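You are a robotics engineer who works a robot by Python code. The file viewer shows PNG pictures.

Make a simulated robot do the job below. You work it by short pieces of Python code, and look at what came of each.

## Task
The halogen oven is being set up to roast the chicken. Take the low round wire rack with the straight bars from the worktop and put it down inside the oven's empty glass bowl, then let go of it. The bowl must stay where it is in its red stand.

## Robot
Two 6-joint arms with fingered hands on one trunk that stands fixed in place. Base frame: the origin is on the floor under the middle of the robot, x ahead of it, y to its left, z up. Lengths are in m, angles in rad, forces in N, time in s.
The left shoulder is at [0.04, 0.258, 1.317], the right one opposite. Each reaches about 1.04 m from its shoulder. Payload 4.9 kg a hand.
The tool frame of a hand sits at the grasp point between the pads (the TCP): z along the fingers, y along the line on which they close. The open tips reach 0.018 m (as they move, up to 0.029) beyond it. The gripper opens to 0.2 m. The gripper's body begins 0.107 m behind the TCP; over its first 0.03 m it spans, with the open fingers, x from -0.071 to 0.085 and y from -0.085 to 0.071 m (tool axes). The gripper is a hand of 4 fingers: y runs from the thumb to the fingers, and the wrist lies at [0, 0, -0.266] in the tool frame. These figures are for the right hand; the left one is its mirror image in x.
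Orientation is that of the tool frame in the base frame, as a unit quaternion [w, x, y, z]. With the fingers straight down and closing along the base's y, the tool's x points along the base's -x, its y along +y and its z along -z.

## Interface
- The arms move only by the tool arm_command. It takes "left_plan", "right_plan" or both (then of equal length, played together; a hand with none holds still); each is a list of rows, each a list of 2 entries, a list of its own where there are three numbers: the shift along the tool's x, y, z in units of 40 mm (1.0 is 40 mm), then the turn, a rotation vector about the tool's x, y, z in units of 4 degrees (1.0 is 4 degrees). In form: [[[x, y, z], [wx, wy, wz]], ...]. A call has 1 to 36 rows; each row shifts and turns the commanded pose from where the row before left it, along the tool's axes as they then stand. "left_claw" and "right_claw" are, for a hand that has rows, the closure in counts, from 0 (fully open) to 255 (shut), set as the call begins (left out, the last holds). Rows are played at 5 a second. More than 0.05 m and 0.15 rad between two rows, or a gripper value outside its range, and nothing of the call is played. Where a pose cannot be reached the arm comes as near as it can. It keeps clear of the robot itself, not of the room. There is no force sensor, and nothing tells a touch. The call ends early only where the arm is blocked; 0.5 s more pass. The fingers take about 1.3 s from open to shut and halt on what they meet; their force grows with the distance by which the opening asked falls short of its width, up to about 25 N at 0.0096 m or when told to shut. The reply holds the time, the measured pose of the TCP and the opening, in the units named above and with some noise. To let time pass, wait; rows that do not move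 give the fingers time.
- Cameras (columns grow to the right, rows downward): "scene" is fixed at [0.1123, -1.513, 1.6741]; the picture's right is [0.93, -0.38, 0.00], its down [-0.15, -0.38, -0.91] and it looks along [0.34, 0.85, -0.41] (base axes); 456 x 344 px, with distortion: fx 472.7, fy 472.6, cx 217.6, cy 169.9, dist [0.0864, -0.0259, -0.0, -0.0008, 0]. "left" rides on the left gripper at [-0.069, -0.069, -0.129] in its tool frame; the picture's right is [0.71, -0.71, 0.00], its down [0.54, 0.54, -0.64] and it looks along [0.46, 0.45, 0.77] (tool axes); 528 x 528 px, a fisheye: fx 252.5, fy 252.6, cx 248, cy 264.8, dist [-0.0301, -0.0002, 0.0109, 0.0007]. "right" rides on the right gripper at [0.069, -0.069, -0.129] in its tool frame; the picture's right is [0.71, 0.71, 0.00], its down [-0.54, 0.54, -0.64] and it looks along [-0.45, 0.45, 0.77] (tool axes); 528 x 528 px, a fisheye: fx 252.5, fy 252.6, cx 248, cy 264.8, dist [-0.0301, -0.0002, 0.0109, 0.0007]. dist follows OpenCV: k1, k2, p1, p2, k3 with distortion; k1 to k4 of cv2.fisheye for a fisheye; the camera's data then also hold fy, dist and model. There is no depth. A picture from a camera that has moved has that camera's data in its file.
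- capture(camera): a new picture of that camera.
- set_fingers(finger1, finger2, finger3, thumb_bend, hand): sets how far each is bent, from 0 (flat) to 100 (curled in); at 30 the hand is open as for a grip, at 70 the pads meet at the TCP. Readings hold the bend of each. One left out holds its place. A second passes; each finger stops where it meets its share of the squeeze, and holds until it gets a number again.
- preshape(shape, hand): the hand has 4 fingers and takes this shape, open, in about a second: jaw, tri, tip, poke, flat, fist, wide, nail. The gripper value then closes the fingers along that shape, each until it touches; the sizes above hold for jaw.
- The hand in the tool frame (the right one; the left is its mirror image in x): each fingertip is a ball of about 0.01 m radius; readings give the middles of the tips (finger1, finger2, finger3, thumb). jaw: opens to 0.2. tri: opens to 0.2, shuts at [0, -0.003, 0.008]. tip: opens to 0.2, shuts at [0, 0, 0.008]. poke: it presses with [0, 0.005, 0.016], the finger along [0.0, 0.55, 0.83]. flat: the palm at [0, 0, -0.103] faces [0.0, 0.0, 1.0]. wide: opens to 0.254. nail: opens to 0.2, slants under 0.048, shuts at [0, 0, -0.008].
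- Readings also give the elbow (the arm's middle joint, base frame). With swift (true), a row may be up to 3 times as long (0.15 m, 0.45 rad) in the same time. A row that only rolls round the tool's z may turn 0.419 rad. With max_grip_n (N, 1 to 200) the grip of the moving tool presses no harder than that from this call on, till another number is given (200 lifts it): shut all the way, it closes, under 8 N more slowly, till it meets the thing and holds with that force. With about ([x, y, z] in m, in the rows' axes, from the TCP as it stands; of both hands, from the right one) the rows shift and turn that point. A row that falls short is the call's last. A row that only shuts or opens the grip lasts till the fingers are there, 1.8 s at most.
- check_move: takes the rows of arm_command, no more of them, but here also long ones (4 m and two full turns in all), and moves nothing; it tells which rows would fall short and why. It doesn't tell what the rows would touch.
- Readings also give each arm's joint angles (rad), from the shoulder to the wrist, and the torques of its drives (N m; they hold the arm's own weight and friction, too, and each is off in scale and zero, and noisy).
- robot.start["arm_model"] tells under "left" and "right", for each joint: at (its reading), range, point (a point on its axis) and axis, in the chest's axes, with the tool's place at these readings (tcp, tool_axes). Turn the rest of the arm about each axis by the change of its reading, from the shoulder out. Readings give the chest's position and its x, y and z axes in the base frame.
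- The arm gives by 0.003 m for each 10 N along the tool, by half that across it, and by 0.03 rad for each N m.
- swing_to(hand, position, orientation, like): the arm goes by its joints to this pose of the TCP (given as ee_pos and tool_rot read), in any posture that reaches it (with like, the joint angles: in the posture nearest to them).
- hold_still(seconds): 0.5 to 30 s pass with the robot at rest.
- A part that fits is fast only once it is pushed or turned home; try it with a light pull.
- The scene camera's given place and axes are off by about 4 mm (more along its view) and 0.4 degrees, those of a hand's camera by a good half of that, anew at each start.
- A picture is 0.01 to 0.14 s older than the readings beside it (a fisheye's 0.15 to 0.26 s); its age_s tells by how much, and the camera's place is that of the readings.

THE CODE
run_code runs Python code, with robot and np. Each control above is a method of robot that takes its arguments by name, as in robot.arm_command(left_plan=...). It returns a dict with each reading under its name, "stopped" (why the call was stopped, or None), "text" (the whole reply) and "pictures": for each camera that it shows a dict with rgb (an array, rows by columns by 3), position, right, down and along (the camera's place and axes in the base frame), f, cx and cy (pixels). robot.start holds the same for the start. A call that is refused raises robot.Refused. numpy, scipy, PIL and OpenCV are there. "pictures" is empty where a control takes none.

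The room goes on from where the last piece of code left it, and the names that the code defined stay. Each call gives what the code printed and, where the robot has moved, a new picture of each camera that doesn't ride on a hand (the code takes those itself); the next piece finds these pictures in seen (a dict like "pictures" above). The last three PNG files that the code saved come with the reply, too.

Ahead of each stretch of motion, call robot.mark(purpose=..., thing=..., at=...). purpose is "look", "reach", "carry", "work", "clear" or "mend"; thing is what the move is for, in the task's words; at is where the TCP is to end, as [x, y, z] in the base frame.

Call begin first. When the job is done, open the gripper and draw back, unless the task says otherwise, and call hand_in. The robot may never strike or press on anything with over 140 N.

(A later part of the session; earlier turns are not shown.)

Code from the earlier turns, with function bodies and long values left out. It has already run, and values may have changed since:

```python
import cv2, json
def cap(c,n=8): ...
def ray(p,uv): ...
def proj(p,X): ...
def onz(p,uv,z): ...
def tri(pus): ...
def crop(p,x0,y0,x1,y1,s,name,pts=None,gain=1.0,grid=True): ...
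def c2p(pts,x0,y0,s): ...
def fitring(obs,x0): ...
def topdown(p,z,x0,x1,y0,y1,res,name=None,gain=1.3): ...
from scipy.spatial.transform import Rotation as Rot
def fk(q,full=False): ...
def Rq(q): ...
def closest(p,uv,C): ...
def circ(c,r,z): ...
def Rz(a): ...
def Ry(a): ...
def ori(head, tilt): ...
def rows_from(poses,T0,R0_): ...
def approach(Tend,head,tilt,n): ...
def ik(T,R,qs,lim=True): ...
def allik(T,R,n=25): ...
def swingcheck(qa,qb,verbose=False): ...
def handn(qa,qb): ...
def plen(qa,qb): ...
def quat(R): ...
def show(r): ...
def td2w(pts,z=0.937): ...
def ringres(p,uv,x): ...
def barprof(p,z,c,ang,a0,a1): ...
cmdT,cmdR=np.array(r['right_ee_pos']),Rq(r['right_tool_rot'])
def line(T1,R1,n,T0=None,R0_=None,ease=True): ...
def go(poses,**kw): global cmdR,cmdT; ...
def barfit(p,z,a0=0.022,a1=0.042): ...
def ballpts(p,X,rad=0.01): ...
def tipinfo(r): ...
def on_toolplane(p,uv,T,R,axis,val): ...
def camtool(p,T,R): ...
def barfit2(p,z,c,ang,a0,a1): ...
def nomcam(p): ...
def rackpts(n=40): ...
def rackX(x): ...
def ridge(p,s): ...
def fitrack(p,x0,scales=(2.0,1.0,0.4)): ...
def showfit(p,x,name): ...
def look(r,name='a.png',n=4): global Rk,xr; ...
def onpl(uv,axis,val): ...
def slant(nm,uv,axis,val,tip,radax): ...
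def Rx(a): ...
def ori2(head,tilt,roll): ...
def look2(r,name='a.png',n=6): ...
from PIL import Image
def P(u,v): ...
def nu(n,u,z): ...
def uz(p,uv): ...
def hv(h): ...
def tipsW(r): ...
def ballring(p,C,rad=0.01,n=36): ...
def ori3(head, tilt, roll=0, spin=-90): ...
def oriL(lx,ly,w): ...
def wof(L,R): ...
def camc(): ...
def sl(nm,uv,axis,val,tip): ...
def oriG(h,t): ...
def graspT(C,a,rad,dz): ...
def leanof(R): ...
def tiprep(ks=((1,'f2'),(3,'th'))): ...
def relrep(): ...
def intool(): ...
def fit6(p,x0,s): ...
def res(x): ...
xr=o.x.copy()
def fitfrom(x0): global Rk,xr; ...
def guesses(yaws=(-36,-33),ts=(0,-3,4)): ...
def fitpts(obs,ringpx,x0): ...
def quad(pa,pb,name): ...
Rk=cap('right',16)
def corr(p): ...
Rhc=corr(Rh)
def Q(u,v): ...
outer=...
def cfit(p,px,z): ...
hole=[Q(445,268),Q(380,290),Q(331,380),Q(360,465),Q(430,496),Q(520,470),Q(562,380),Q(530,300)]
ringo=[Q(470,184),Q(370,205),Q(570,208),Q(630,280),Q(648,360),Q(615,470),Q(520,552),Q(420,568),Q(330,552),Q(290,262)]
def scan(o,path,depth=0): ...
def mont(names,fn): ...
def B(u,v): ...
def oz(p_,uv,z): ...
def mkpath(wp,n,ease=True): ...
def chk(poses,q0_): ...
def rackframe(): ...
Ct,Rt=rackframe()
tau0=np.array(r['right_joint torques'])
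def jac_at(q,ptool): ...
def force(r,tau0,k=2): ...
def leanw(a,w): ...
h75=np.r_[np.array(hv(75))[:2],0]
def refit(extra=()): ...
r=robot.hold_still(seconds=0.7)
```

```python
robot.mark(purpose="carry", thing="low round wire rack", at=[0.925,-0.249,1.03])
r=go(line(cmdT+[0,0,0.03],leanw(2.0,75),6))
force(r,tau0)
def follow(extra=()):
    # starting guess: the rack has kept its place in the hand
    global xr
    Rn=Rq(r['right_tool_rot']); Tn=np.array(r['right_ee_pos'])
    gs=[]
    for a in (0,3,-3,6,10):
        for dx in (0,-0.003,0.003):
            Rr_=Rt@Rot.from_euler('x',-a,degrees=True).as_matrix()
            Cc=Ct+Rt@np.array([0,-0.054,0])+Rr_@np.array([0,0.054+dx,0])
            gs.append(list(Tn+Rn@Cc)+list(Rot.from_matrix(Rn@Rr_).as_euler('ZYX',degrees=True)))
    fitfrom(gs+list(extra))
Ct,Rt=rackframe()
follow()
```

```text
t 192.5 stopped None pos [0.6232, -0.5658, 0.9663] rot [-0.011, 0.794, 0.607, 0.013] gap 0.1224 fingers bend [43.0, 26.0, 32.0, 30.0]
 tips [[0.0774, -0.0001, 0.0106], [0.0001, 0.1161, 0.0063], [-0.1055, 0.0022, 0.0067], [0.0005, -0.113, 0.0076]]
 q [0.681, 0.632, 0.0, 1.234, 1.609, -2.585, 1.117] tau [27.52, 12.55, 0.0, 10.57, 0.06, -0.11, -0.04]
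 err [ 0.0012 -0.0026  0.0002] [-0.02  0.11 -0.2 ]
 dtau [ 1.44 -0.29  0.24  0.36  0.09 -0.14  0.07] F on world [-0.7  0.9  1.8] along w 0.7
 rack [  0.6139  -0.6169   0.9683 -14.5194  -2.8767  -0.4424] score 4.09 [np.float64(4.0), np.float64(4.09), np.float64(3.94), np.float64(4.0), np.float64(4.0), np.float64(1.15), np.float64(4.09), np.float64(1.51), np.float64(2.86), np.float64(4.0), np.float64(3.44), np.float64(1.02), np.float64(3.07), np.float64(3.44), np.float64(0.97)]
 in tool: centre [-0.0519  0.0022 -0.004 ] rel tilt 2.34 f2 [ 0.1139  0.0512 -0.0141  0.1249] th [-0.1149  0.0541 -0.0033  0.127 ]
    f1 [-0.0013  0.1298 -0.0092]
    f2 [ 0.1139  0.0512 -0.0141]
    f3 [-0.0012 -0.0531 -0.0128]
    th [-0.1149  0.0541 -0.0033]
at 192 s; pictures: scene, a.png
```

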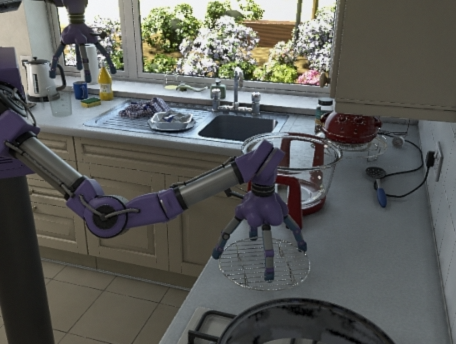

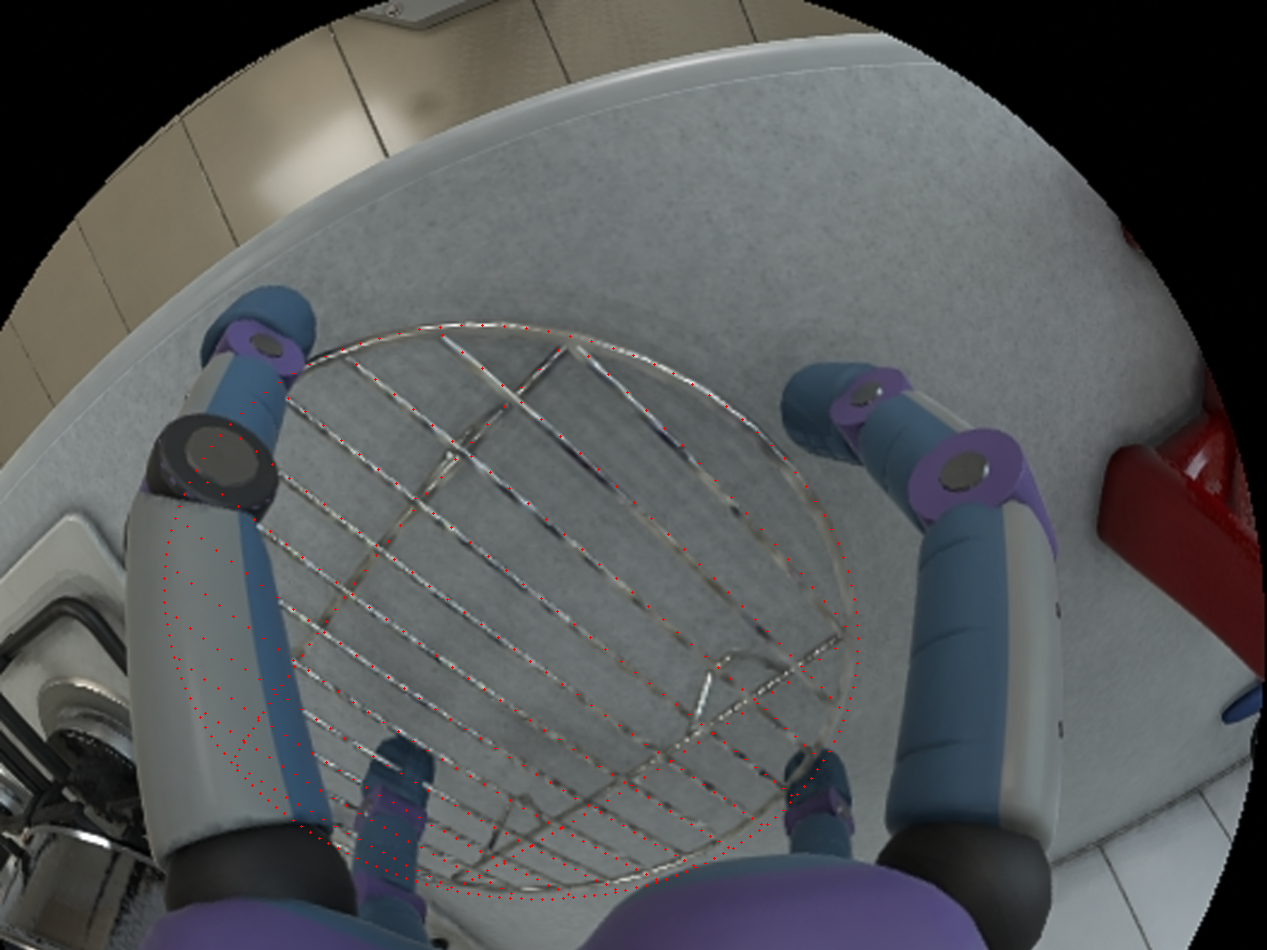

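```python
Rk_lift=Rk
r=robot.set_fingers(finger1=47,hand='right'); show(r)
follow()
```

```text
t 193.7 stopped None pos [0.6233, -0.5656, 0.9665] rot [-0.011, 0.794, 0.607, 0.013] gap 0.1157 fingers bend [48.0, 26.0, 30.0, 31.0]
 tips [[0.0656, 0.0003, 0.0073], [-0.0006, 0.1161, 0.0053], [-0.1114, 0.0022, 0.0034], [0.0005, -0.113, 0.0076]]
 q [0.681, 0.632, 0.0, 1.234, 1.611, -2.585, 1.119] tau [26.82, 12.54, -0.09, 10.63, -0.04, -0.06, -0.08]
 rack [  0.6119  -0.6199   0.9667 -14.6857  -1.9414  -3.0185] score 4.12 [np.float64(3.99), np.float64(4.12), np.float64(1.36), np.float64(1.45), np.float64(4.12), np.float64(1.52), np.float64(4.12), np.float64(3.69), np.float64(2.22), np.float64(1.25), np.float64(4.12), np.float64(1.47), np.float64(1.68), np.float64(1.68), np.float64(1.19)]
 in tool: centre [-0.0556  0.0009 -0.0024] rel tilt 4.95 f2 [ 0.1154  0.0547 -0.0071  0.1277] th [-0.1136  0.0575 -0.0009  0.1273]
    f1 [0.0002 0.1216 0.0009]
    f2 [ 0.1154  0.0547 -0.0071]
    f3 [ 0.0006 -0.0551 -0.0106]
    th [-0.1136  0.0575 -0.0009]
at 194 s; pictures: scene, a.png
```

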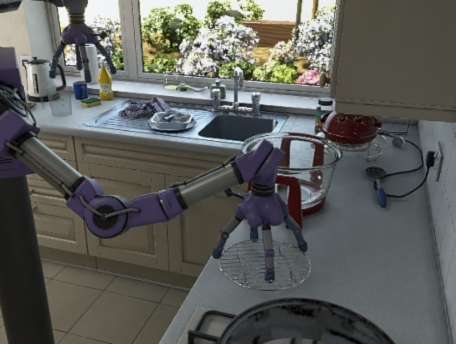

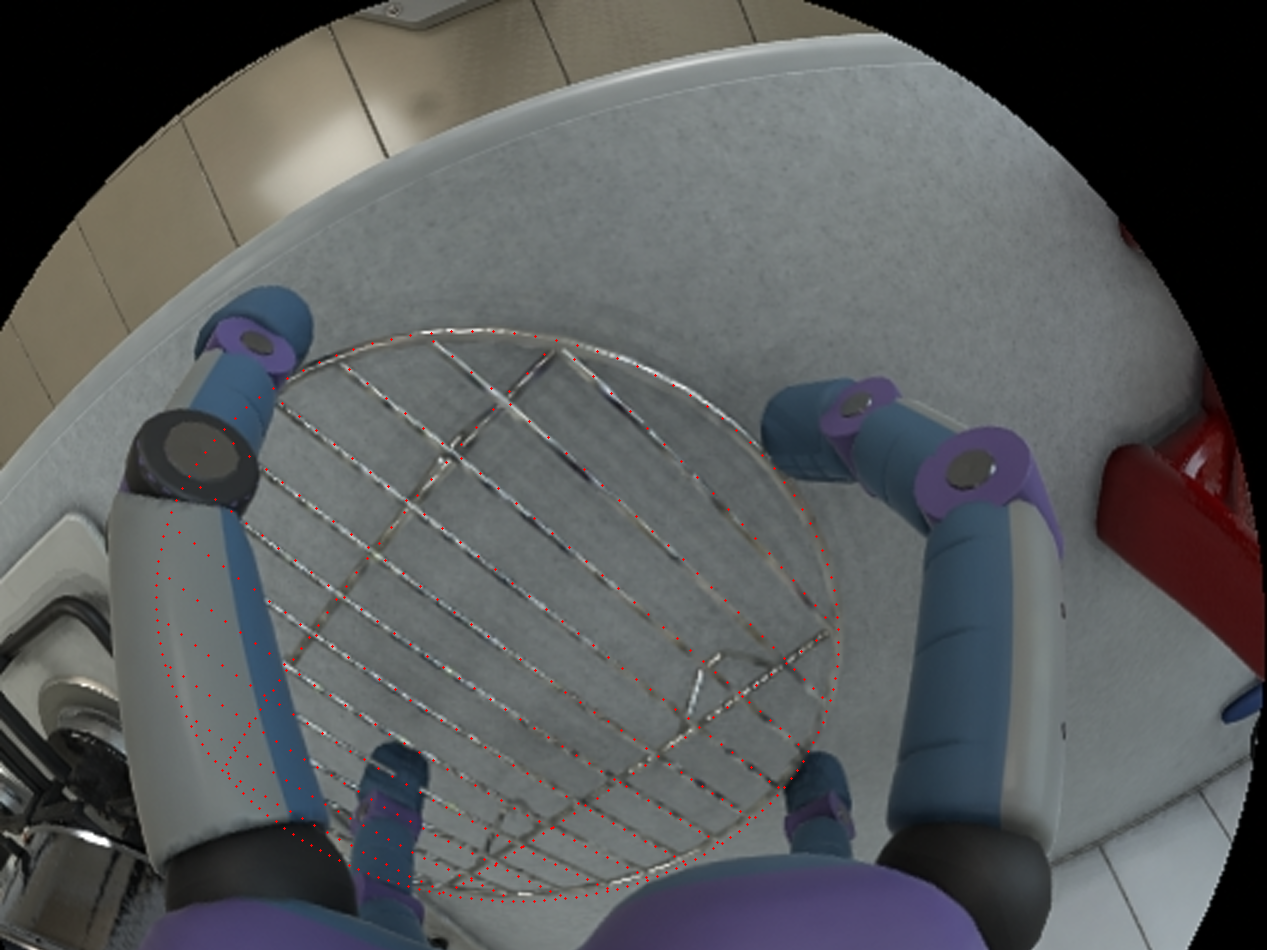

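```python
Ct,Rt=rackframe(); print(Ct, Rot.from_matrix(Rt).as_euler('ZYX',degrees=True))
aa=np.linspace(0,2*np.pi,48,endpoint=False)
RK=np.vstack([np.c_[0.1167*np.cos(aa),0.1167*np.sin(aa),0*aa],[[sx*0.057,sy*yy,-0.027] for sx in(-1,1) for sy in(-1,1) for yy in (0.055,0.066)]])
BCX,BCY=0.901,-0.249
def Rin(z): return np.interp(z,[0.948,0.953,0.963,0.975,1.0,1.03,1.06,1.10],[0.10,0.116,0.126,0.130,0.136,0.140,0.143,0.146])
def handpts(tips):
    P_=[]
    for t_ in tips:
        t_=np.array(t_); d=np.r_[t_[:2],0]/np.linalg.norm(t_[:2]); rr_=np.linalg.norm(t_[:2])
        base=d*0.052+[0,0,-0.112]
        kn_=d*np.interp(rr_,[0.01,0.065,0.11,0.137],[0.055,0.088,0.100,0.108])+[0,0,np.interp(rr_,[0.01,0.065,0.11,0.137],[-0.035,-0.04,-0.048,-0.055])]
        for s_ in np.linspace(0,1,4): P_.append(np.r_[t_+(kn_-t_)*s_,0.0115]); P_.append(np.r_[base+(kn_-base)*s_,0.013])
    for z_ in (-0.115,-0.135,-0.155):
        for a_ in aa[::4]: P_.append([0.055*np.cos(a_),0.055*np.sin(a_),z_,0.017])
    P_.append([0.069,-0.069,-0.129,0.022]); P_.append([0.062,-0.062,-0.15,0.022])
    for z_ in (-0.19,-0.23,-0.266): P_.append([0,0,z_,0.055])
    return np.array(P_)
zz=np.linspace(0.948,1.10,40)
prof=np.vstack([np.c_[np.linspace(0,0.10,21),np.full(21,0.948)],np.c_[Rin(zz),zz],np.c_[np.linspace(0.146,0.168,8),np.full(8,1.105)],np.c_[np.full(6,0.168),np.linspace(1.08,1.105,6)],np.c_[Rin(zz)+0.008,zz]])
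def clear(Pw,rad):
    rho=np.hypot(Pw[:,0]-BCX,Pw[:,1]-BCY)
    db=(np.sqrt((rho[:,None]-prof[None,:,0])**2+(Pw[:,2:3]-prof[None,:,1])**2).min(1)-rad).min()
    n_=Pw[:,0]*0.762-Pw[:,1]*0.647; u_=Pw[:,0]*0.647+Pw[:,1]*0.762
    dc=(np.linalg.norm(np.maximum(np.c_[0.976-n_,1.30-Pw[:,2],0.19-u_],0),axis=1)-rad).min()
    dk=(np.linalg.norm(Pw-[0.869,-0.43,1.37],axis=1)-0.022-rad).min()
    dh=(np.linalg.norm(np.maximum(np.c_[np.abs(n_-0.83)-0.095,np.abs(u_-0.21)-0.03,Pw[:,2]-1.065],0),axis=1)-rad).min()
    return np.round([db,dc,dk,dh],3)
def report(poses,q0_,tips,Ct,Rt):
    HPt=handpts(tips); RKt=Ct+RK@Rt.T
    o=chk(poses,q0_)
    for (T_,R__),v in zip(poses,o):
        a_=clear(T_+RKt@R__.T,0.0); b_=clear(T_+HPt[:,:3]@R__.T,HPt[:,3])
        print(np.round(T_,3),'c',np.round(T_+R__@Ct,3),'q',np.round(v[0][[0,1,3,4,5,6]],2),round(float(v[1]),4),'rack b,h',a_[[0,3]],'hand b,c,k,h',b_)
def bycentre(wp):
    out=[]
    for v in wp:
        R__=oriL(*v[3:]); out.append(tuple(np.array(v[:3])-R__@Ct)+tuple(v[3:]))
    return out
c0=cmdT+cmdR@Ct; l0=leanof(cmdR); print(c0,l0)
wpc=bycentre([(c0[0],c0[1],c0[2],l0[0],l0[1],75),(0.618,-0.610,1.03,8,2,70),(0.640,-0.580,1.10,18,3,60),(0.695,-0.510,1.16,26,3,46),(0.775,-0.405,1.18,28,1.5,28),(0.850,-0.305,1.18,29.5,0,10),(0.8925,-0.2465,1.165,31.5,0,0)])
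carry=mkpath(wpc,30)
report(carry,r['right_joint angles'],r['right_fingertips'],Ct,Rt)
```

```text
[-0.05561004  0.00088677 -0.00236355] [ 89.43970863   2.06239985 175.02874158]
[ 0.608494   -0.61716635  0.96648407] [0.51763809 1.93185165]
[ 0.623 -0.563  0.974] c [ 0.609 -0.617  0.975] q [ 0.67  0.64  1.27  1.64 -2.6   1.15] 0.0 rack b,h [0.211 0.139] hand b,c,k,h [0.173 0.216 0.24  0.114]
[ 0.625 -0.563  0.985] c [ 0.611 -0.616  0.985] q [ 0.67  0.65  1.29  1.66 -2.6   1.18] 0.0 rack b,h [0.207 0.138] hand b,c,k,h [0.168 0.217 0.239 0.113]
[ 0.628 -0.562  0.998] c [ 0.612 -0.615  0.997] q [ 0.68  0.67  1.31  1.68 -2.6   1.21] 0.0 rack b,h [0.199 0.136] hand b,c,k,h [0.163 0.219 0.237 0.111]
[ 0.631 -0.56   1.012] c [ 0.614 -0.613  1.011] q [ 0.68  0.68  1.34  1.7  -2.6   1.24] 0.0 rack b,h [0.191 0.133] hand b,c,k,h [0.157 0.221 0.236 0.108]
[ 0.635 -0.558  1.027] c [ 0.617 -0.611  1.026] q [ 0.69  0.69  1.37  1.72 -2.59  1.28] 0.0 rack b,h [0.182 0.13 ] hand b,c,k,h [0.151 0.22  0.235 0.104]
[ 0.64  -0.555  1.044] c [ 0.62  -0.607  1.041] q [ 0.7   0.7   1.39  1.73 -2.58  1.31] 0.0 rack b,h [0.174 0.125] hand b,c,k,h [0.146 0.213 0.234 0.102]
[ 0.646 -0.551  1.062] c [ 0.625 -0.602  1.058] q [ 0.71  0.71  1.42  1.74 -2.56  1.36] 0.0 rack b,h [0.165 0.119] hand b,c,k,h [0.139 0.206 0.234 0.102]
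[ 0.653 -0.544  1.081] c [ 0.63  -0.595  1.075] q [ 0.72  0.71  1.44  1.74 -2.54  1.4 ] 0.0 rack b,h [0.156 0.113] hand b,c,k,h [0.132 0.199 0.223 0.099]
[ 0.661 -0.536  1.099] c [ 0.636 -0.585  1.091] q [ 0.74  0.71  1.46  1.74 -2.53  1.46] 0.0 rack b,h [0.145 0.108] hand b,c,k,h [0.127 0.191 0.211 0.093]
[ 0.671 -0.527  1.116] c [ 0.644 -0.575  1.107] q [ 0.77  0.69  1.48  1.72 -2.52  1.51] 0.0 rack b,h [0.134 0.105] hand b,c,k,h [0.118 0.18  0.197 0.09 ]
[ 0.683 -0.516  1.134] c [ 0.654 -0.562  1.123] q [ 0.8   0.66  1.48  1.69 -2.52  1.57] 0.0 rack b,h [0.122 0.102] hand b,c,k,h [0.106 0.166 0.182 0.091]
[ 0.697 -0.502  1.151] c [ 0.666 -0.547  1.138] q [ 0.84  0.62  1.48  1.65 -2.52  1.62] 0.0 rack b,h [0.11 0.1 ] hand b,c,k,h [0.097 0.146 0.163 0.096]
[ 0.712 -0.487  1.165] c [ 0.68 -0.53  1.15] q [ 0.88  0.57  1.47  1.6  -2.51  1.67] 0.0 rack b,h [0.1   0.091] hand b,c,k,h [0.091 0.127 0.143 0.091]
[ 0.728 -0.471  1.176] c [ 0.694 -0.512  1.159] q [ 0.92  0.52  1.44  1.54 -2.51  1.72] 0.0 rack b,h [0.09  0.082] hand b,c,k,h [0.088 0.109 0.123 0.078]
[ 0.745 -0.455  1.183] c [ 0.708 -0.493  1.166] q [ 0.96  0.46  1.41  1.46 -2.5   1.76] 0.0 rack b,h [0.075 0.079] hand b,c,k,h [0.083 0.091 0.103 0.073]
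[ 0.762 -0.437  1.19 ] c [ 0.724 -0.472  1.171] q [ 1.    0.4   1.37  1.38 -2.47  1.79] 0.0 rack b,h [0.058 0.081] hand b,c,k,h [0.062 0.073 0.084 0.078]
[ 0.78  -0.418  1.195] c [ 0.74  -0.451  1.175] q [ 1.04  0.34  1.31  1.28 -2.44  1.81] 0.0 rack b,h [0.051 0.079] hand b,c,k,h [0.05  0.056 0.066 0.085]
[ 0.798 -0.4    1.199] c [ 0.756 -0.43   1.178] q [ 1.08  0.29  1.26  1.18 -2.39  1.84] 0.0 rack b,h [0.052 0.071] hand b,c,k,h [0.051 0.043 0.053 0.092]
[ 0.815 -0.382  1.201] c [ 0.772 -0.409  1.18 ] q [ 1.12  0.24  1.2   1.09 -2.33  1.86] 0.0 rack b,h [0.051 0.059] hand b,c,k,h [0.056 0.036 0.043 0.083]
[ 0.832 -0.365  1.202] c [ 0.787 -0.389  1.18 ] q [ 1.15  0.2   1.14  1.   -2.27  1.88] 0.0 rack b,h [0.041 0.055] hand b,c,k,h [0.063 0.036 0.035 0.076]
[ 0.848 -0.349  1.203] c [ 0.802 -0.37   1.181] q [ 1.19  0.16  1.07  0.92 -2.2   1.9 ] 0.0 rack b,h [0.022 0.055] hand b,c,k,h [0.045 0.038 0.032 0.074]
[ 0.863 -0.333  1.204] c [ 0.816 -0.351  1.181] q [ 1.22  0.12  1.    0.84 -2.14  1.93] 0.0 rack b,h [0.016 0.056] hand b,c,k,h [0.034 0.04  0.035 0.074]
[ 0.877 -0.318  1.205] c [ 0.829 -0.333  1.181] q [ 1.26  0.09  0.92  0.77 -2.07  1.95] 0.0 rack b,h [0.017 0.065] hand b,c,k,h [0.033 0.043 0.042 0.073]
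[ 0.89  -0.304  1.205] c [ 0.842 -0.316  1.18 ] q [ 1.3   0.07  0.84  0.71 -2.    1.98] 0.0 rack b,h [0.026 0.066] hand b,c,k,h [0.035 0.046 0.049 0.076]
[ 0.902 -0.291  1.205] c [ 0.853 -0.301  1.18 ] q [ 1.34  0.05  0.76  0.66 -1.93  2.  ] 0.0 rack b,h [0.025 0.067] hand b,c,k,h [0.043 0.049 0.057 0.083]
[ 0.913 -0.279  1.203] c [ 0.864 -0.286  1.177] q [ 1.37  0.03  0.69  0.61 -1.86  2.02] 0.0 rack b,h [0.023 0.066] hand b,c,k,h [0.054 0.054 0.066 0.092]
[ 0.922 -0.268  1.2  ] c [ 0.873 -0.274  1.174] q [ 1.4   0.01  0.61  0.57 -1.8   2.04] 0.0 rack b,h [0.021 0.067] hand b,c,k,h [0.064 0.052 0.075 0.101]
[ 0.93  -0.259  1.197] c [ 0.881 -0.263  1.171] q [ 1.43  0.    0.54  0.53 -1.73  2.05] 0.0 rack b,h [0.024 0.068] hand b,c,k,h [0.073 0.052 0.084 0.11 ]
[ 0.936 -0.252  1.194] c [ 0.887 -0.254  1.167] q [ 1.46 -0.01  0.48  0.5  -1.67  2.06] 0.0 rack b,h [0.029 0.07 ] hand b,c,k,h [0.075 0.052 0.092 0.118]
[ 0.941 -0.246  1.192] c [ 0.892 -0.246  1.165] q [ 1.49 -0.02  0.41  0.47 -1.62  2.07] 0.0 rack b,h [0.033 0.073] hand b,c,k,h [0.072 0.052 0.099 0.125]
at 194 s; pictures: none, as the robot has not moved
```

```python
wp1=bycentre([(c0[0],c0[1],c0[2],l0[0],l0[1],75),(0.618,-0.610,1.03,8,2,70),(0.640,-0.580,1.10,18,3,60)])
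seg1=mkpath(wp1,10)
Rk_pre=Rk
r=go(seg1)
follow()
d_=np.abs(Rk['rgb'].astype(float)-Rk_pre['rgb'].astype(float))
Image.fromarray(np.hstack([np.clip(Rk_pre['rgb'],0,255).astype(np.uint8)[100:400,60:420],np.clip(Rk['rgb'],0,255).astype(np.uint8)[100:400,60:420]])).resize((1800,750),Image.LANCZOS).save('b.png')
```

```text
t 196.2 stopped None pos [0.6666, -0.5348, 1.1088] rot [0.053, 0.856, 0.492, 0.149] gap 0.1149 fingers bend [48.0, 26.0, 29.0, 31.0]
 tips [[0.0657, 0.0002, 0.0076], [-0.0006, 0.1161, 0.0053], [-0.1117, 0.0019, 0.0039], [0.0005, -0.113, 0.0076]]
 q [0.764, 0.7, 0.0, 1.456, 1.723, -2.513, 1.473] tau [26.62, 11.67, -0.04, 9.52, 0.15, 0.27, -0.11]
 err [ 0.0006 -0.0032  0.0002] [ 0.32  0.1  -0.17]
 rack [  0.642   -0.5874   1.0989 -31.7003 -12.2904   7.2626] score 4.05 [np.float64(3.93), np.float64(3.93), np.float64(2.88), np.float64(3.93), np.float64(3.93), np.float64(3.07), np.float64(2.81), np.float64(2.79), np.float64(2.79), np.float64(3.93), np.float64(3.93), np.float64(3.07), np.float64(2.64), np.float64(4.05), np.float64(3.07)]
 in tool: centre [-0.059   0.0009 -0.001 ] rel tilt 4.84 f2 [0.1151 0.0589 0.0016 0.1293] th [-0.1139  0.0598 -0.0065  0.1286]
    f1 [-0.001   0.125   0.0019]
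    f2 [0.1151 0.0589 0.0016]
    f3 [ 0.0014 -0.0521 -0.0093]
    th [-0.1139  0.0598 -0.0065]
at 196 s; pictures: scene, a.png, b.png
```

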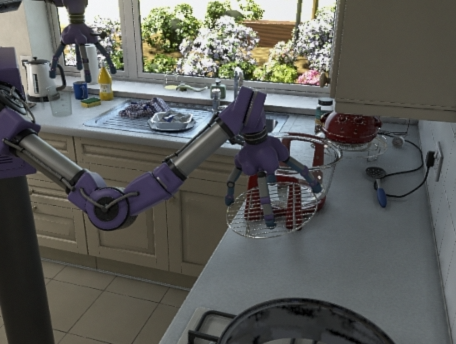

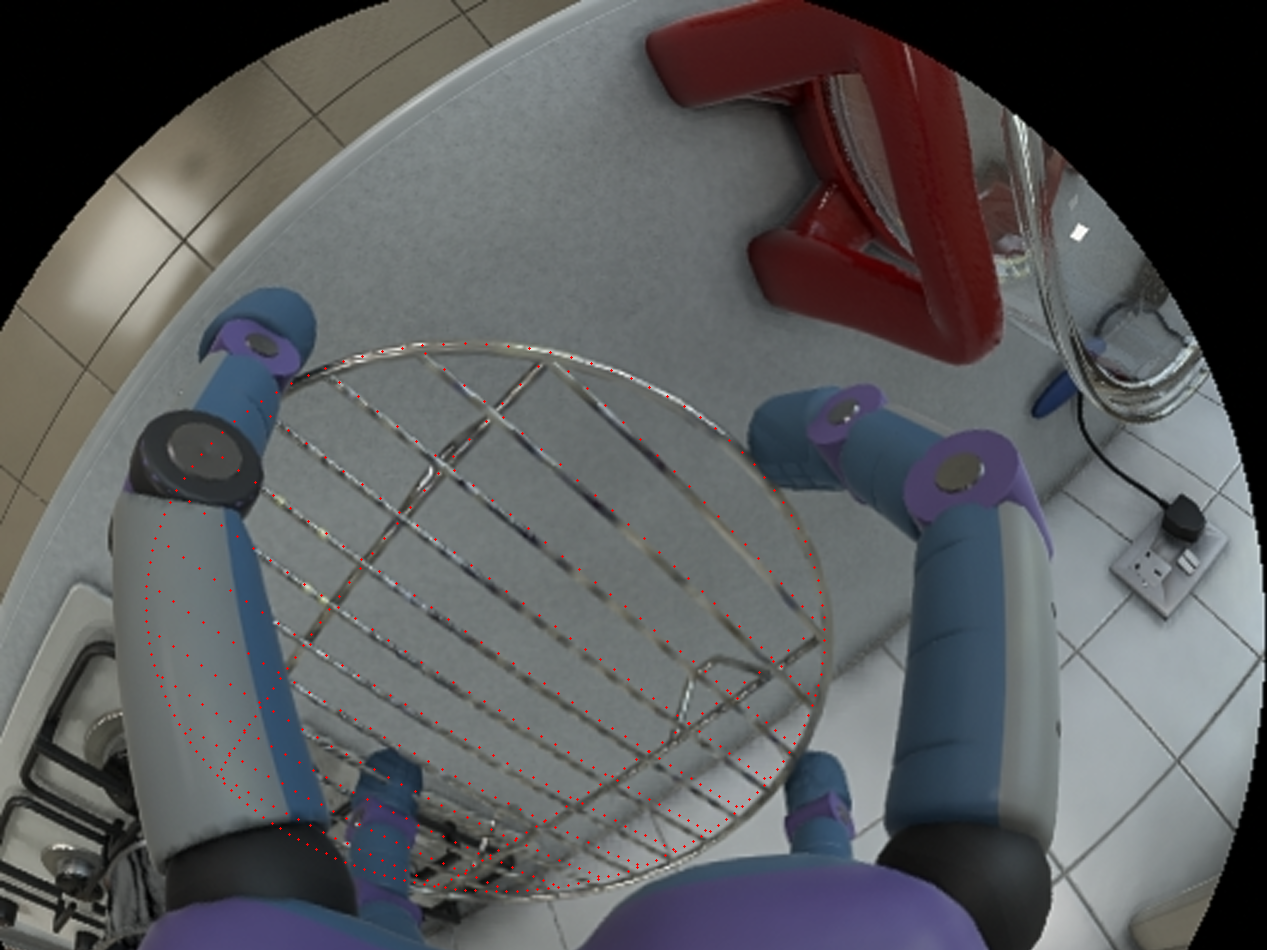

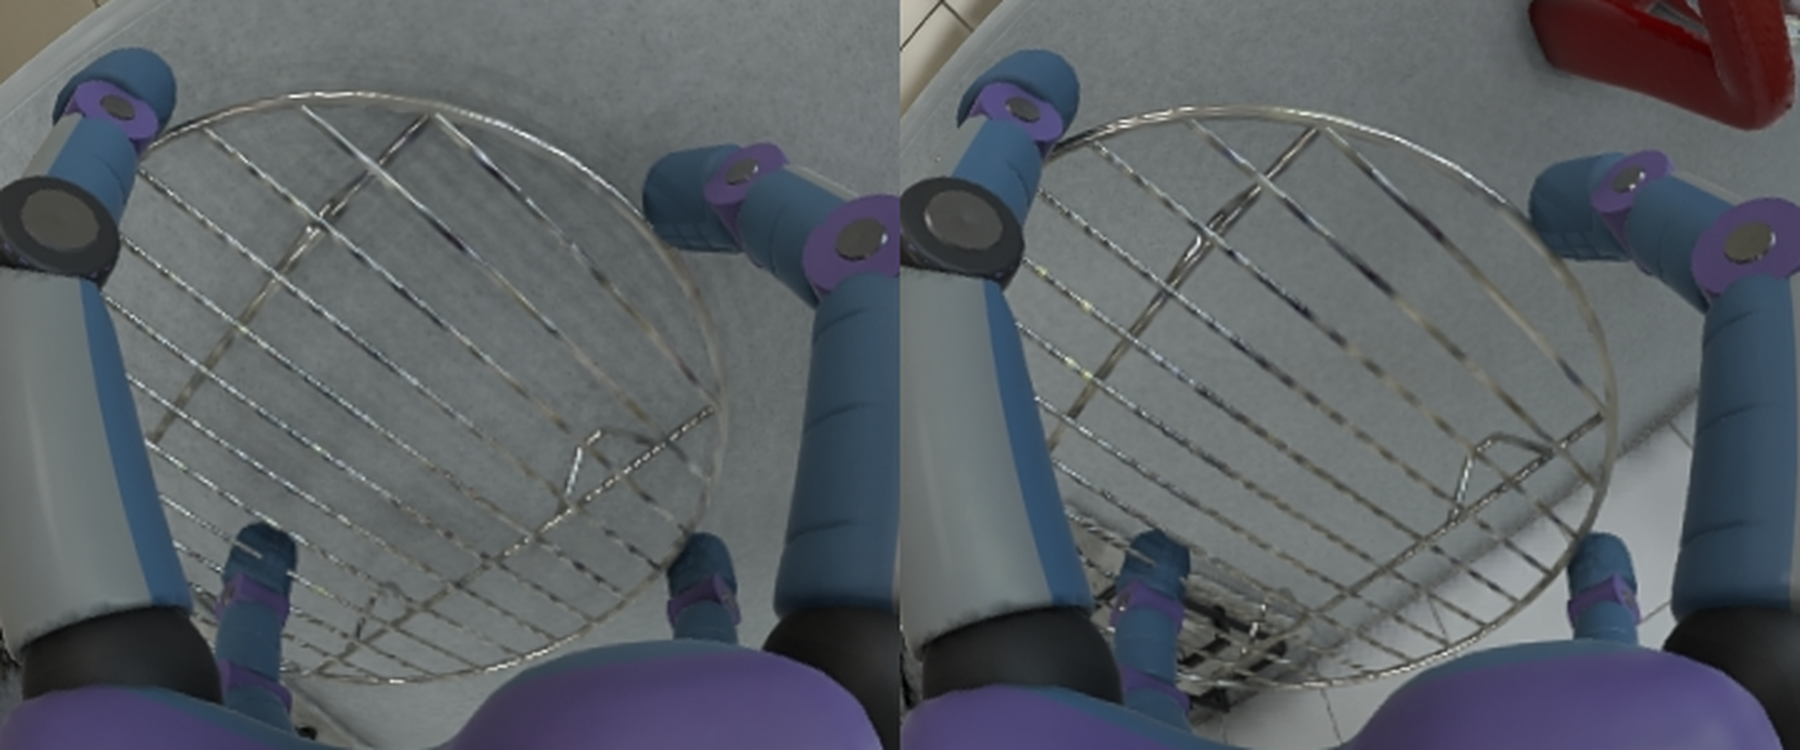

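```python
Ct_old,Rt_old=Ct.copy(),Rt.copy()
Ct,Rt=rackframe()
c0=cmdT+cmdR@Ct; print(c0)
wp2=bycentre([(c0[0],c0[1],c0[2],18,3,60),(0.688,-0.512,1.165,26,3,46),(0.766,-0.400,1.192,28,1.5,28),(0.842,-0.298,1.192,30,0,10),(0.890,-0.2465,1.168,32,0,0)])
seg2=mkpath(wp2,22)
report(seg2,r['right_joint angles'],r['right_fingertips'],Ct,Rt)
cm=robot.check_move(right_plan=rows_from(seg2,cmdT,cmdR)); print(cm['text'])
```

```text
[ 0.63881105 -0.58286174  1.0980514 ]
[ 0.67  -0.528  1.116] c [ 0.642 -0.578  1.105] q [ 0.77  0.69  1.48  1.73 -2.52  1.51] 0.0 rack b,h [0.137 0.106] hand b,c,k,h [0.119 0.18  0.198 0.09 ]
[ 0.675 -0.522  1.126] c [ 0.646 -0.572  1.114] q [ 0.79  0.68  1.48  1.72 -2.53  1.54] 0.0 rack b,h [0.131 0.106] hand b,c,k,h [0.113 0.174 0.19  0.09 ]
[ 0.682 -0.514  1.137] c [ 0.652 -0.563  1.124] q [ 0.81  0.66  1.49  1.7  -2.53  1.58] 0.0 rack b,h [0.124 0.106] hand b,c,k,h [0.107 0.163 0.181 0.093]
[ 0.691 -0.505  1.15 ] c [ 0.66  -0.553  1.135] q [ 0.83  0.64  1.49  1.68 -2.53  1.62] 0.0 rack b,h [0.118 0.106] hand b,c,k,h [0.101 0.15  0.168 0.098]
[ 0.701 -0.494  1.163] c [ 0.668 -0.541  1.147] q [ 0.86  0.6   1.49  1.65 -2.54  1.67] 0.0 rack b,h [0.112 0.105] hand b,c,k,h [0.098 0.137 0.154 0.103]
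[ 0.713 -0.482  1.175] c [ 0.678 -0.526  1.157] q [ 0.9   0.56  1.48  1.61 -2.54  1.72] 0.0 rack b,h [0.106 0.097] hand b,c,k,h [0.096 0.122 0.138 0.092]
[ 0.726 -0.468  1.185] c [ 0.689 -0.51   1.166] q [ 0.93  0.52  1.46  1.57 -2.55  1.76] 0.0 rack b,h [0.099 0.091] hand b,c,k,h [0.096 0.107 0.121 0.085]
[ 0.74  -0.452  1.193] c [ 0.702 -0.492  1.173] q [ 0.97  0.46  1.43  1.5  -2.54  1.81] 0.0 rack b,h [0.085 0.09 ] hand b,c,k,h [0.09  0.091 0.103 0.083]
[ 0.756 -0.434  1.201] c [ 0.716 -0.471  1.18 ] q [ 1.01  0.4   1.39  1.42 -2.53  1.85] 0.0 rack b,h [0.071 0.093] hand b,c,k,h [0.073 0.073 0.085 0.089]
[ 0.774 -0.414  1.208] c [ 0.731 -0.449  1.185] q [ 1.05  0.34  1.34  1.33 -2.5   1.87] 0.0 rack b,h [0.065 0.096] hand b,c,k,h [0.064 0.056 0.068 0.098]
[ 0.791 -0.394  1.213] c [ 0.747 -0.426  1.19 ] q [ 1.09  0.28  1.28  1.23 -2.46  1.89] 0.0 rack b,h [0.067 0.084] hand b,c,k,h [0.065 0.042 0.055 0.106]
[ 0.809 -0.375  1.216] c [ 0.763 -0.404  1.192] q [ 1.13  0.23  1.22  1.13 -2.4   1.91] 0.0 rack b,h [0.072 0.073] hand b,c,k,h [0.07  0.035 0.043 0.096]
[ 0.826 -0.356  1.217] c [ 0.779 -0.381  1.192] q [ 1.16  0.18  1.16  1.03 -2.33  1.93] 0.0 rack b,h [0.051 0.07 ] hand b,c,k,h [0.07  0.036 0.037 0.089]
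[ 0.843 -0.338  1.218] c [ 0.795 -0.36   1.193] q [ 1.2   0.14  1.09  0.93 -2.25  1.95] 0.0 rack b,h [0.036 0.07 ] hand b,c,k,h [0.055 0.039 0.038 0.088]
[ 0.86  -0.32   1.219] c [ 0.81  -0.338  1.193] q [ 1.24  0.1   1.02  0.85 -2.18  1.98] 0.0 rack b,h [0.031 0.072] hand b,c,k,h [0.048 0.041 0.044 0.088]
[ 0.875 -0.304  1.22 ] c [ 0.825 -0.319  1.193] q [ 1.28  0.07  0.94  0.77 -2.1   2.  ] 0.0 rack b,h [0.032 0.079] hand b,c,k,h [0.047 0.044 0.052 0.088]
[ 0.89  -0.289  1.22 ] c [ 0.839 -0.301  1.192] q [ 1.32  0.05  0.85  0.7  -2.02  2.03] 0.0 rack b,h [0.039 0.078] hand b,c,k,h [0.051 0.046 0.059 0.093]
[ 0.903 -0.277  1.218] c [ 0.853 -0.286  1.19 ] q [ 1.36  0.03  0.76  0.65 -1.94  2.04] 0.0 rack b,h [0.035 0.076] hand b,c,k,h [0.059 0.049 0.067 0.1  ]
[ 0.916 -0.266  1.213] c [ 0.865 -0.272  1.184] q [ 1.39  0.01  0.68  0.59 -1.85  2.06] 0.0 rack b,h [0.028 0.073] hand b,c,k,h [0.067 0.054 0.076 0.108]
[ 0.926 -0.257  1.208] c [ 0.875 -0.261  1.178] q [ 1.42 -0.    0.6   0.55 -1.77  2.07] 0.0 rack b,h [0.025 0.071] hand b,c,k,h [0.075 0.053 0.084 0.115]
[ 0.934 -0.251  1.202] c [ 0.884 -0.253  1.172] q [ 1.45 -0.01  0.52  0.51 -1.7   2.08] 0.0 rack b,h [0.028 0.071] hand b,c,k,h [0.082 0.051 0.091 0.122]
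[ 0.941 -0.246  1.198] c [ 0.89  -0.246  1.168] q [ 1.48 -0.02  0.45  0.48 -1.64  2.08] 0.0 rack b,h [0.032 0.072] hand b,c,k,h [0.078 0.05  0.097 0.128]
every row is in reach
right fingertips at the last pose, as now bent (base frame): [[1.002, -0.249, 1.227], [0.945, -0.365, 1.194], [0.85, -0.251, 1.136], [0.947, -0.136, 1.194]]
at 196 s; pictures: scene
```

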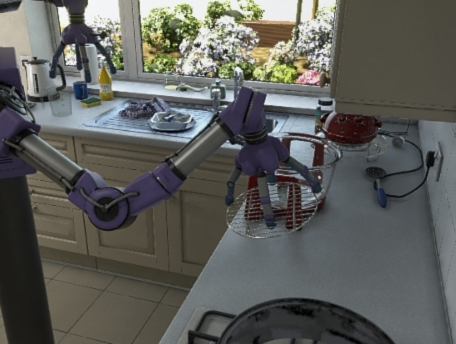

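```python
robot.mark(purpose="carry", thing="low round wire rack", at=[0.941,-0.249,1.198])
r=go(seg2)
follow()
Rtop=Rk
Image.fromarray(np.clip(Rk['rgb'],0,255).astype(np.uint8)).resize((1267,1267),Image.LANCZOS).save('b.png')
Sx=cap('scene',8); crop(Sx,220,30,380,240,5,'c.png')
```

```text
t 201.2 stopped None pos [0.9428, -0.2488, 1.1992] rot [0.0, 0.962, -0.001, 0.275] gap 0.1148 fingers bend [48.0, 26.0, 28.0, 31.0]
 tips [[0.0634, 0.0, 0.0085], [-0.0006, 0.1161, 0.0053], [-0.113, 0.0015, 0.0045], [0.0005, -0.113, 0.0076]]
 q [1.517, -0.012, 0.0, 0.375, 0.466, -1.593, 2.056] tau [39.38, -0.79, -0.02, 13.44, -0.02, 0.82, -0.07]
 err [ 0.0022 -0.0032  0.0008] [ 0.03  0.09 -0.11]
 rack [  0.8924  -0.252    1.1731 -89.383    0.4526  29.1226] score 3.5 [np.float64(2.61), np.float64(2.56), np.float64(2.95), np.float64(2.54), np.float64(2.56), np.float64(2.95), np.float64(3.5), np.float64(2.53), np.float64(3.5), np.float64(2.0), np.float64(2.55), np.float64(1.07), np.float64(1.37), np.float64(2.56), np.float64(1.36)]
 in tool: centre [-0.0575  0.001  -0.005 ] rel tilt 2.81 f2 [ 0.1155  0.0566 -0.0061  0.1287] th [-0.1135  0.0592 -0.0112  0.128 ]
    f1 [-0.0002  0.1214 -0.0076]
    f2 [ 0.1155  0.0566 -0.0061]
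    f3 [ 0.0004 -0.055  -0.0122]
    th [-0.1135  0.0592 -0.0112]
at 201 s; pictures: scene, a.png, b.png, c.png
```

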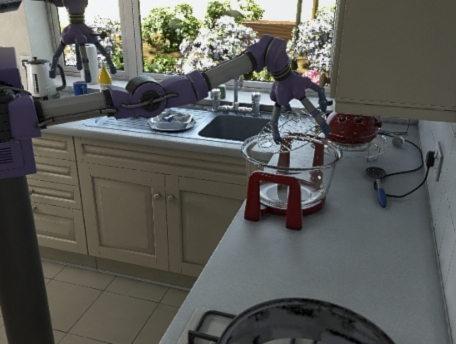

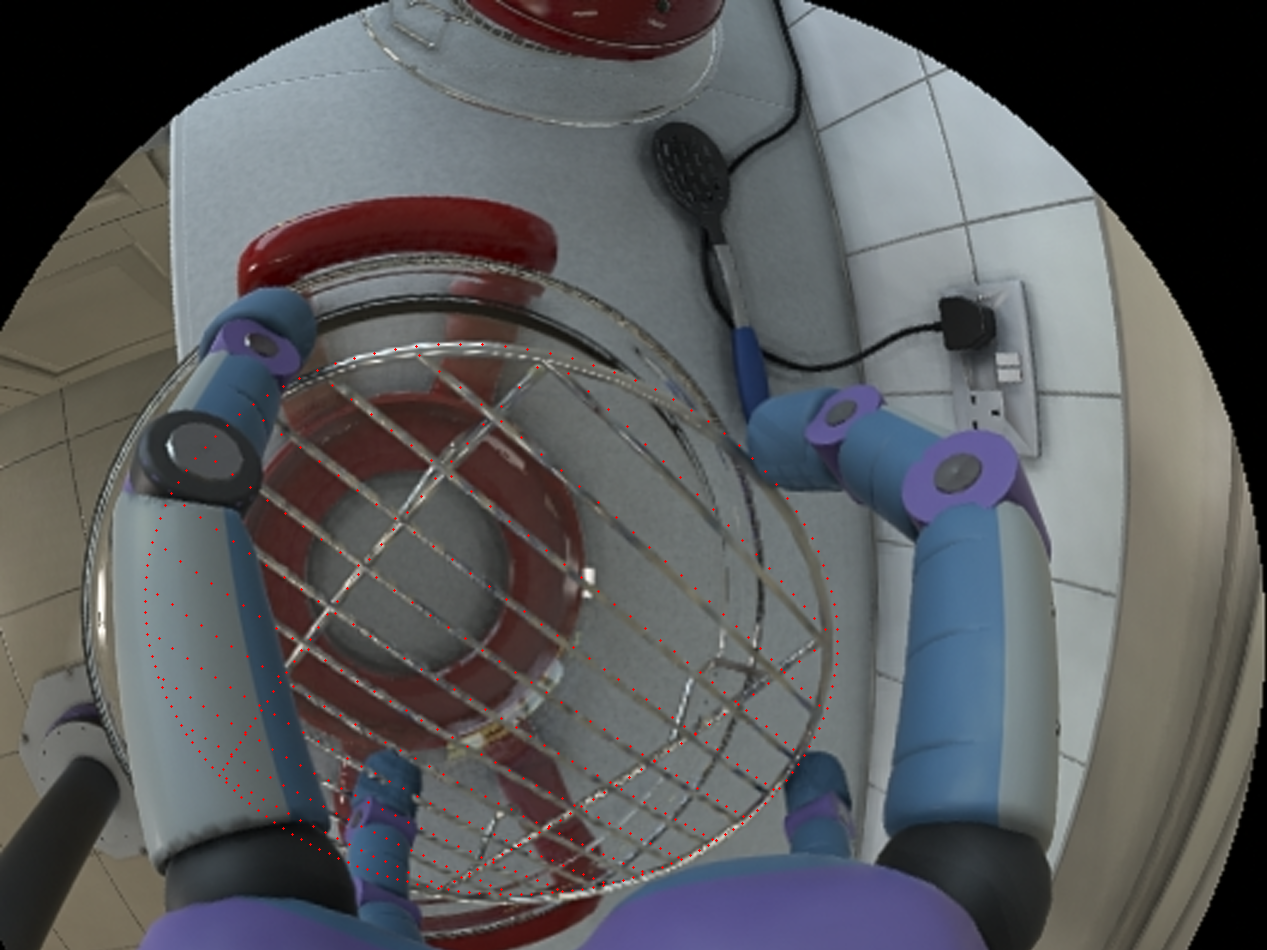

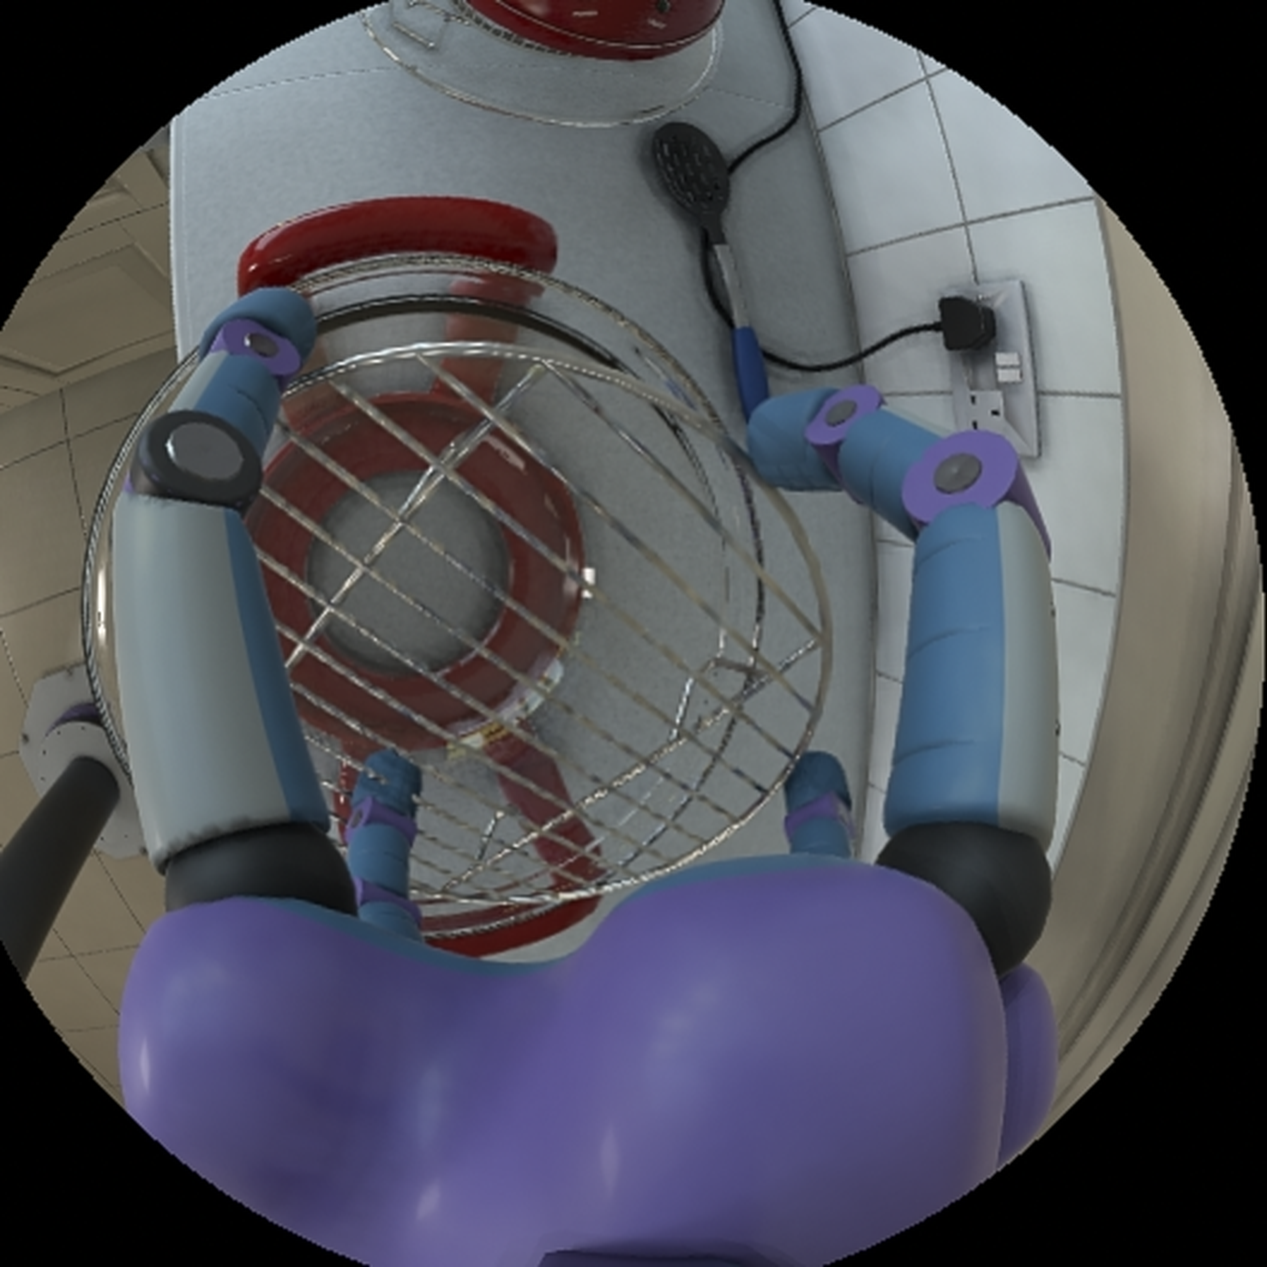

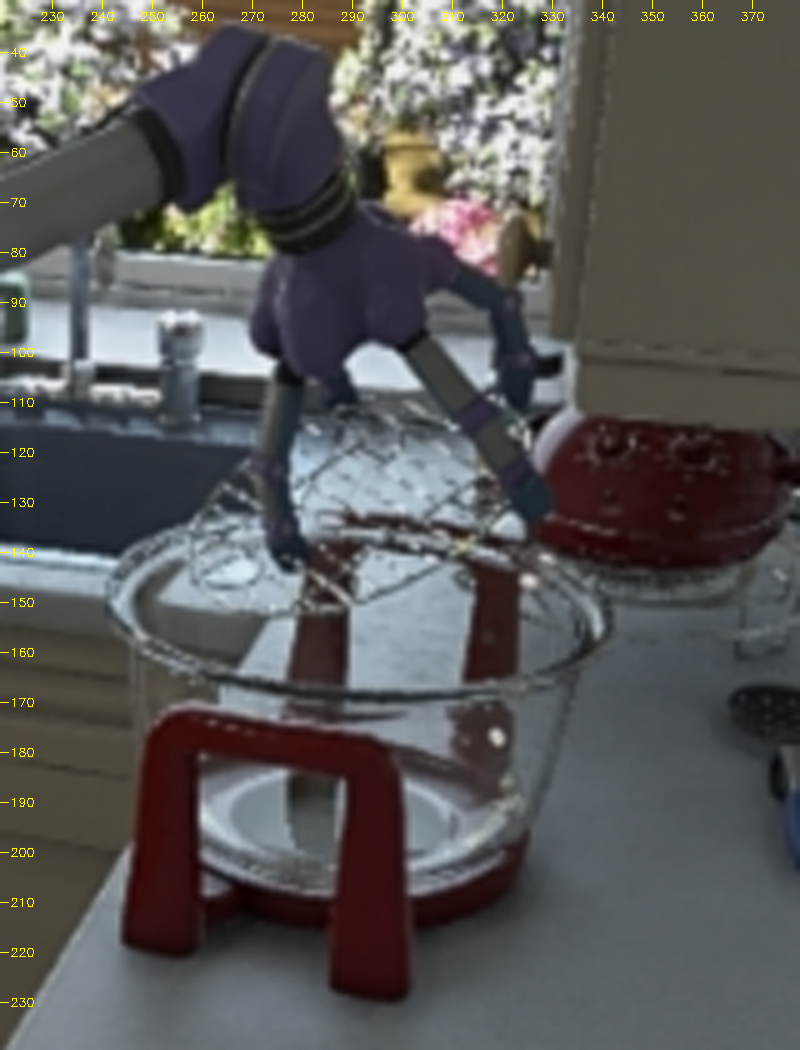

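```python
Rtc=corr(Rtop)
print(np.round(Rtc['position'],4), np.round(Rhc['position'],4))
print(np.shape(outer), np.shape(hole), np.shape(ringo))
print(np.round(np.array(outer),1))
def ringpts(c,rr_,z,n=120):
    a=np.linspace(0,2*np.pi,n,endpoint=False); return np.c_[c[0]+rr_*np.cos(a),c[1]+rr_*np.sin(a),np.full(n,z)]
def overlay(p_,sets,name,box=(20,80,360,420),sc=4):
    im=np.clip(p_['rgb'],0,255).astype(np.uint8)[box[1]:box[3],box[0]:box[2]]
    im=cv2.resize(im,None,fx=sc,fy=sc,interpolation=cv2.INTER_CUBIC)
    for X_,col in sets:
        for u,v in np.asarray(proj(p_,X_)).reshape(-1,2):
            cv2.circle(im,(int(round((u-box[0]+0.5)*sc)),int(round((v-box[1]+0.5)*sc))),1,col,-1)
    Image.fromarray(im).save(name)
overlay(Rtc,[(ringpts((0.901,-0.249),0.166,1.102),(255,0,0)),(ringpts((0.901,-0.249),0.146,1.102),(0,255,0))],'a.png')
crop(Rtop,20,80,360,420,4,'b.png')
```

```text
[ 0.9352 -0.1776  1.3457] [ 0.8455 -0.1552  1.3078]
(15, 2) (8, 2) (10, 2)
[[199.5  11.5]
 [151.5  17.5]
 [ 99.5  43.5]
 [ 59.5  87.5]
 [ 31.5 167.5]
 [ 33.5 211.5]
 [247.5  19.5]
 [303.5  53.5]
 [337.5 101.5]
 [348.7 159.5]
 [341.5 199.5]
 [315.5 243.5]
 [279.5 282.7]
 [231.5 309.5]
 [179.5 318.7]]
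at 201 s; pictures: a.png, b.png
```

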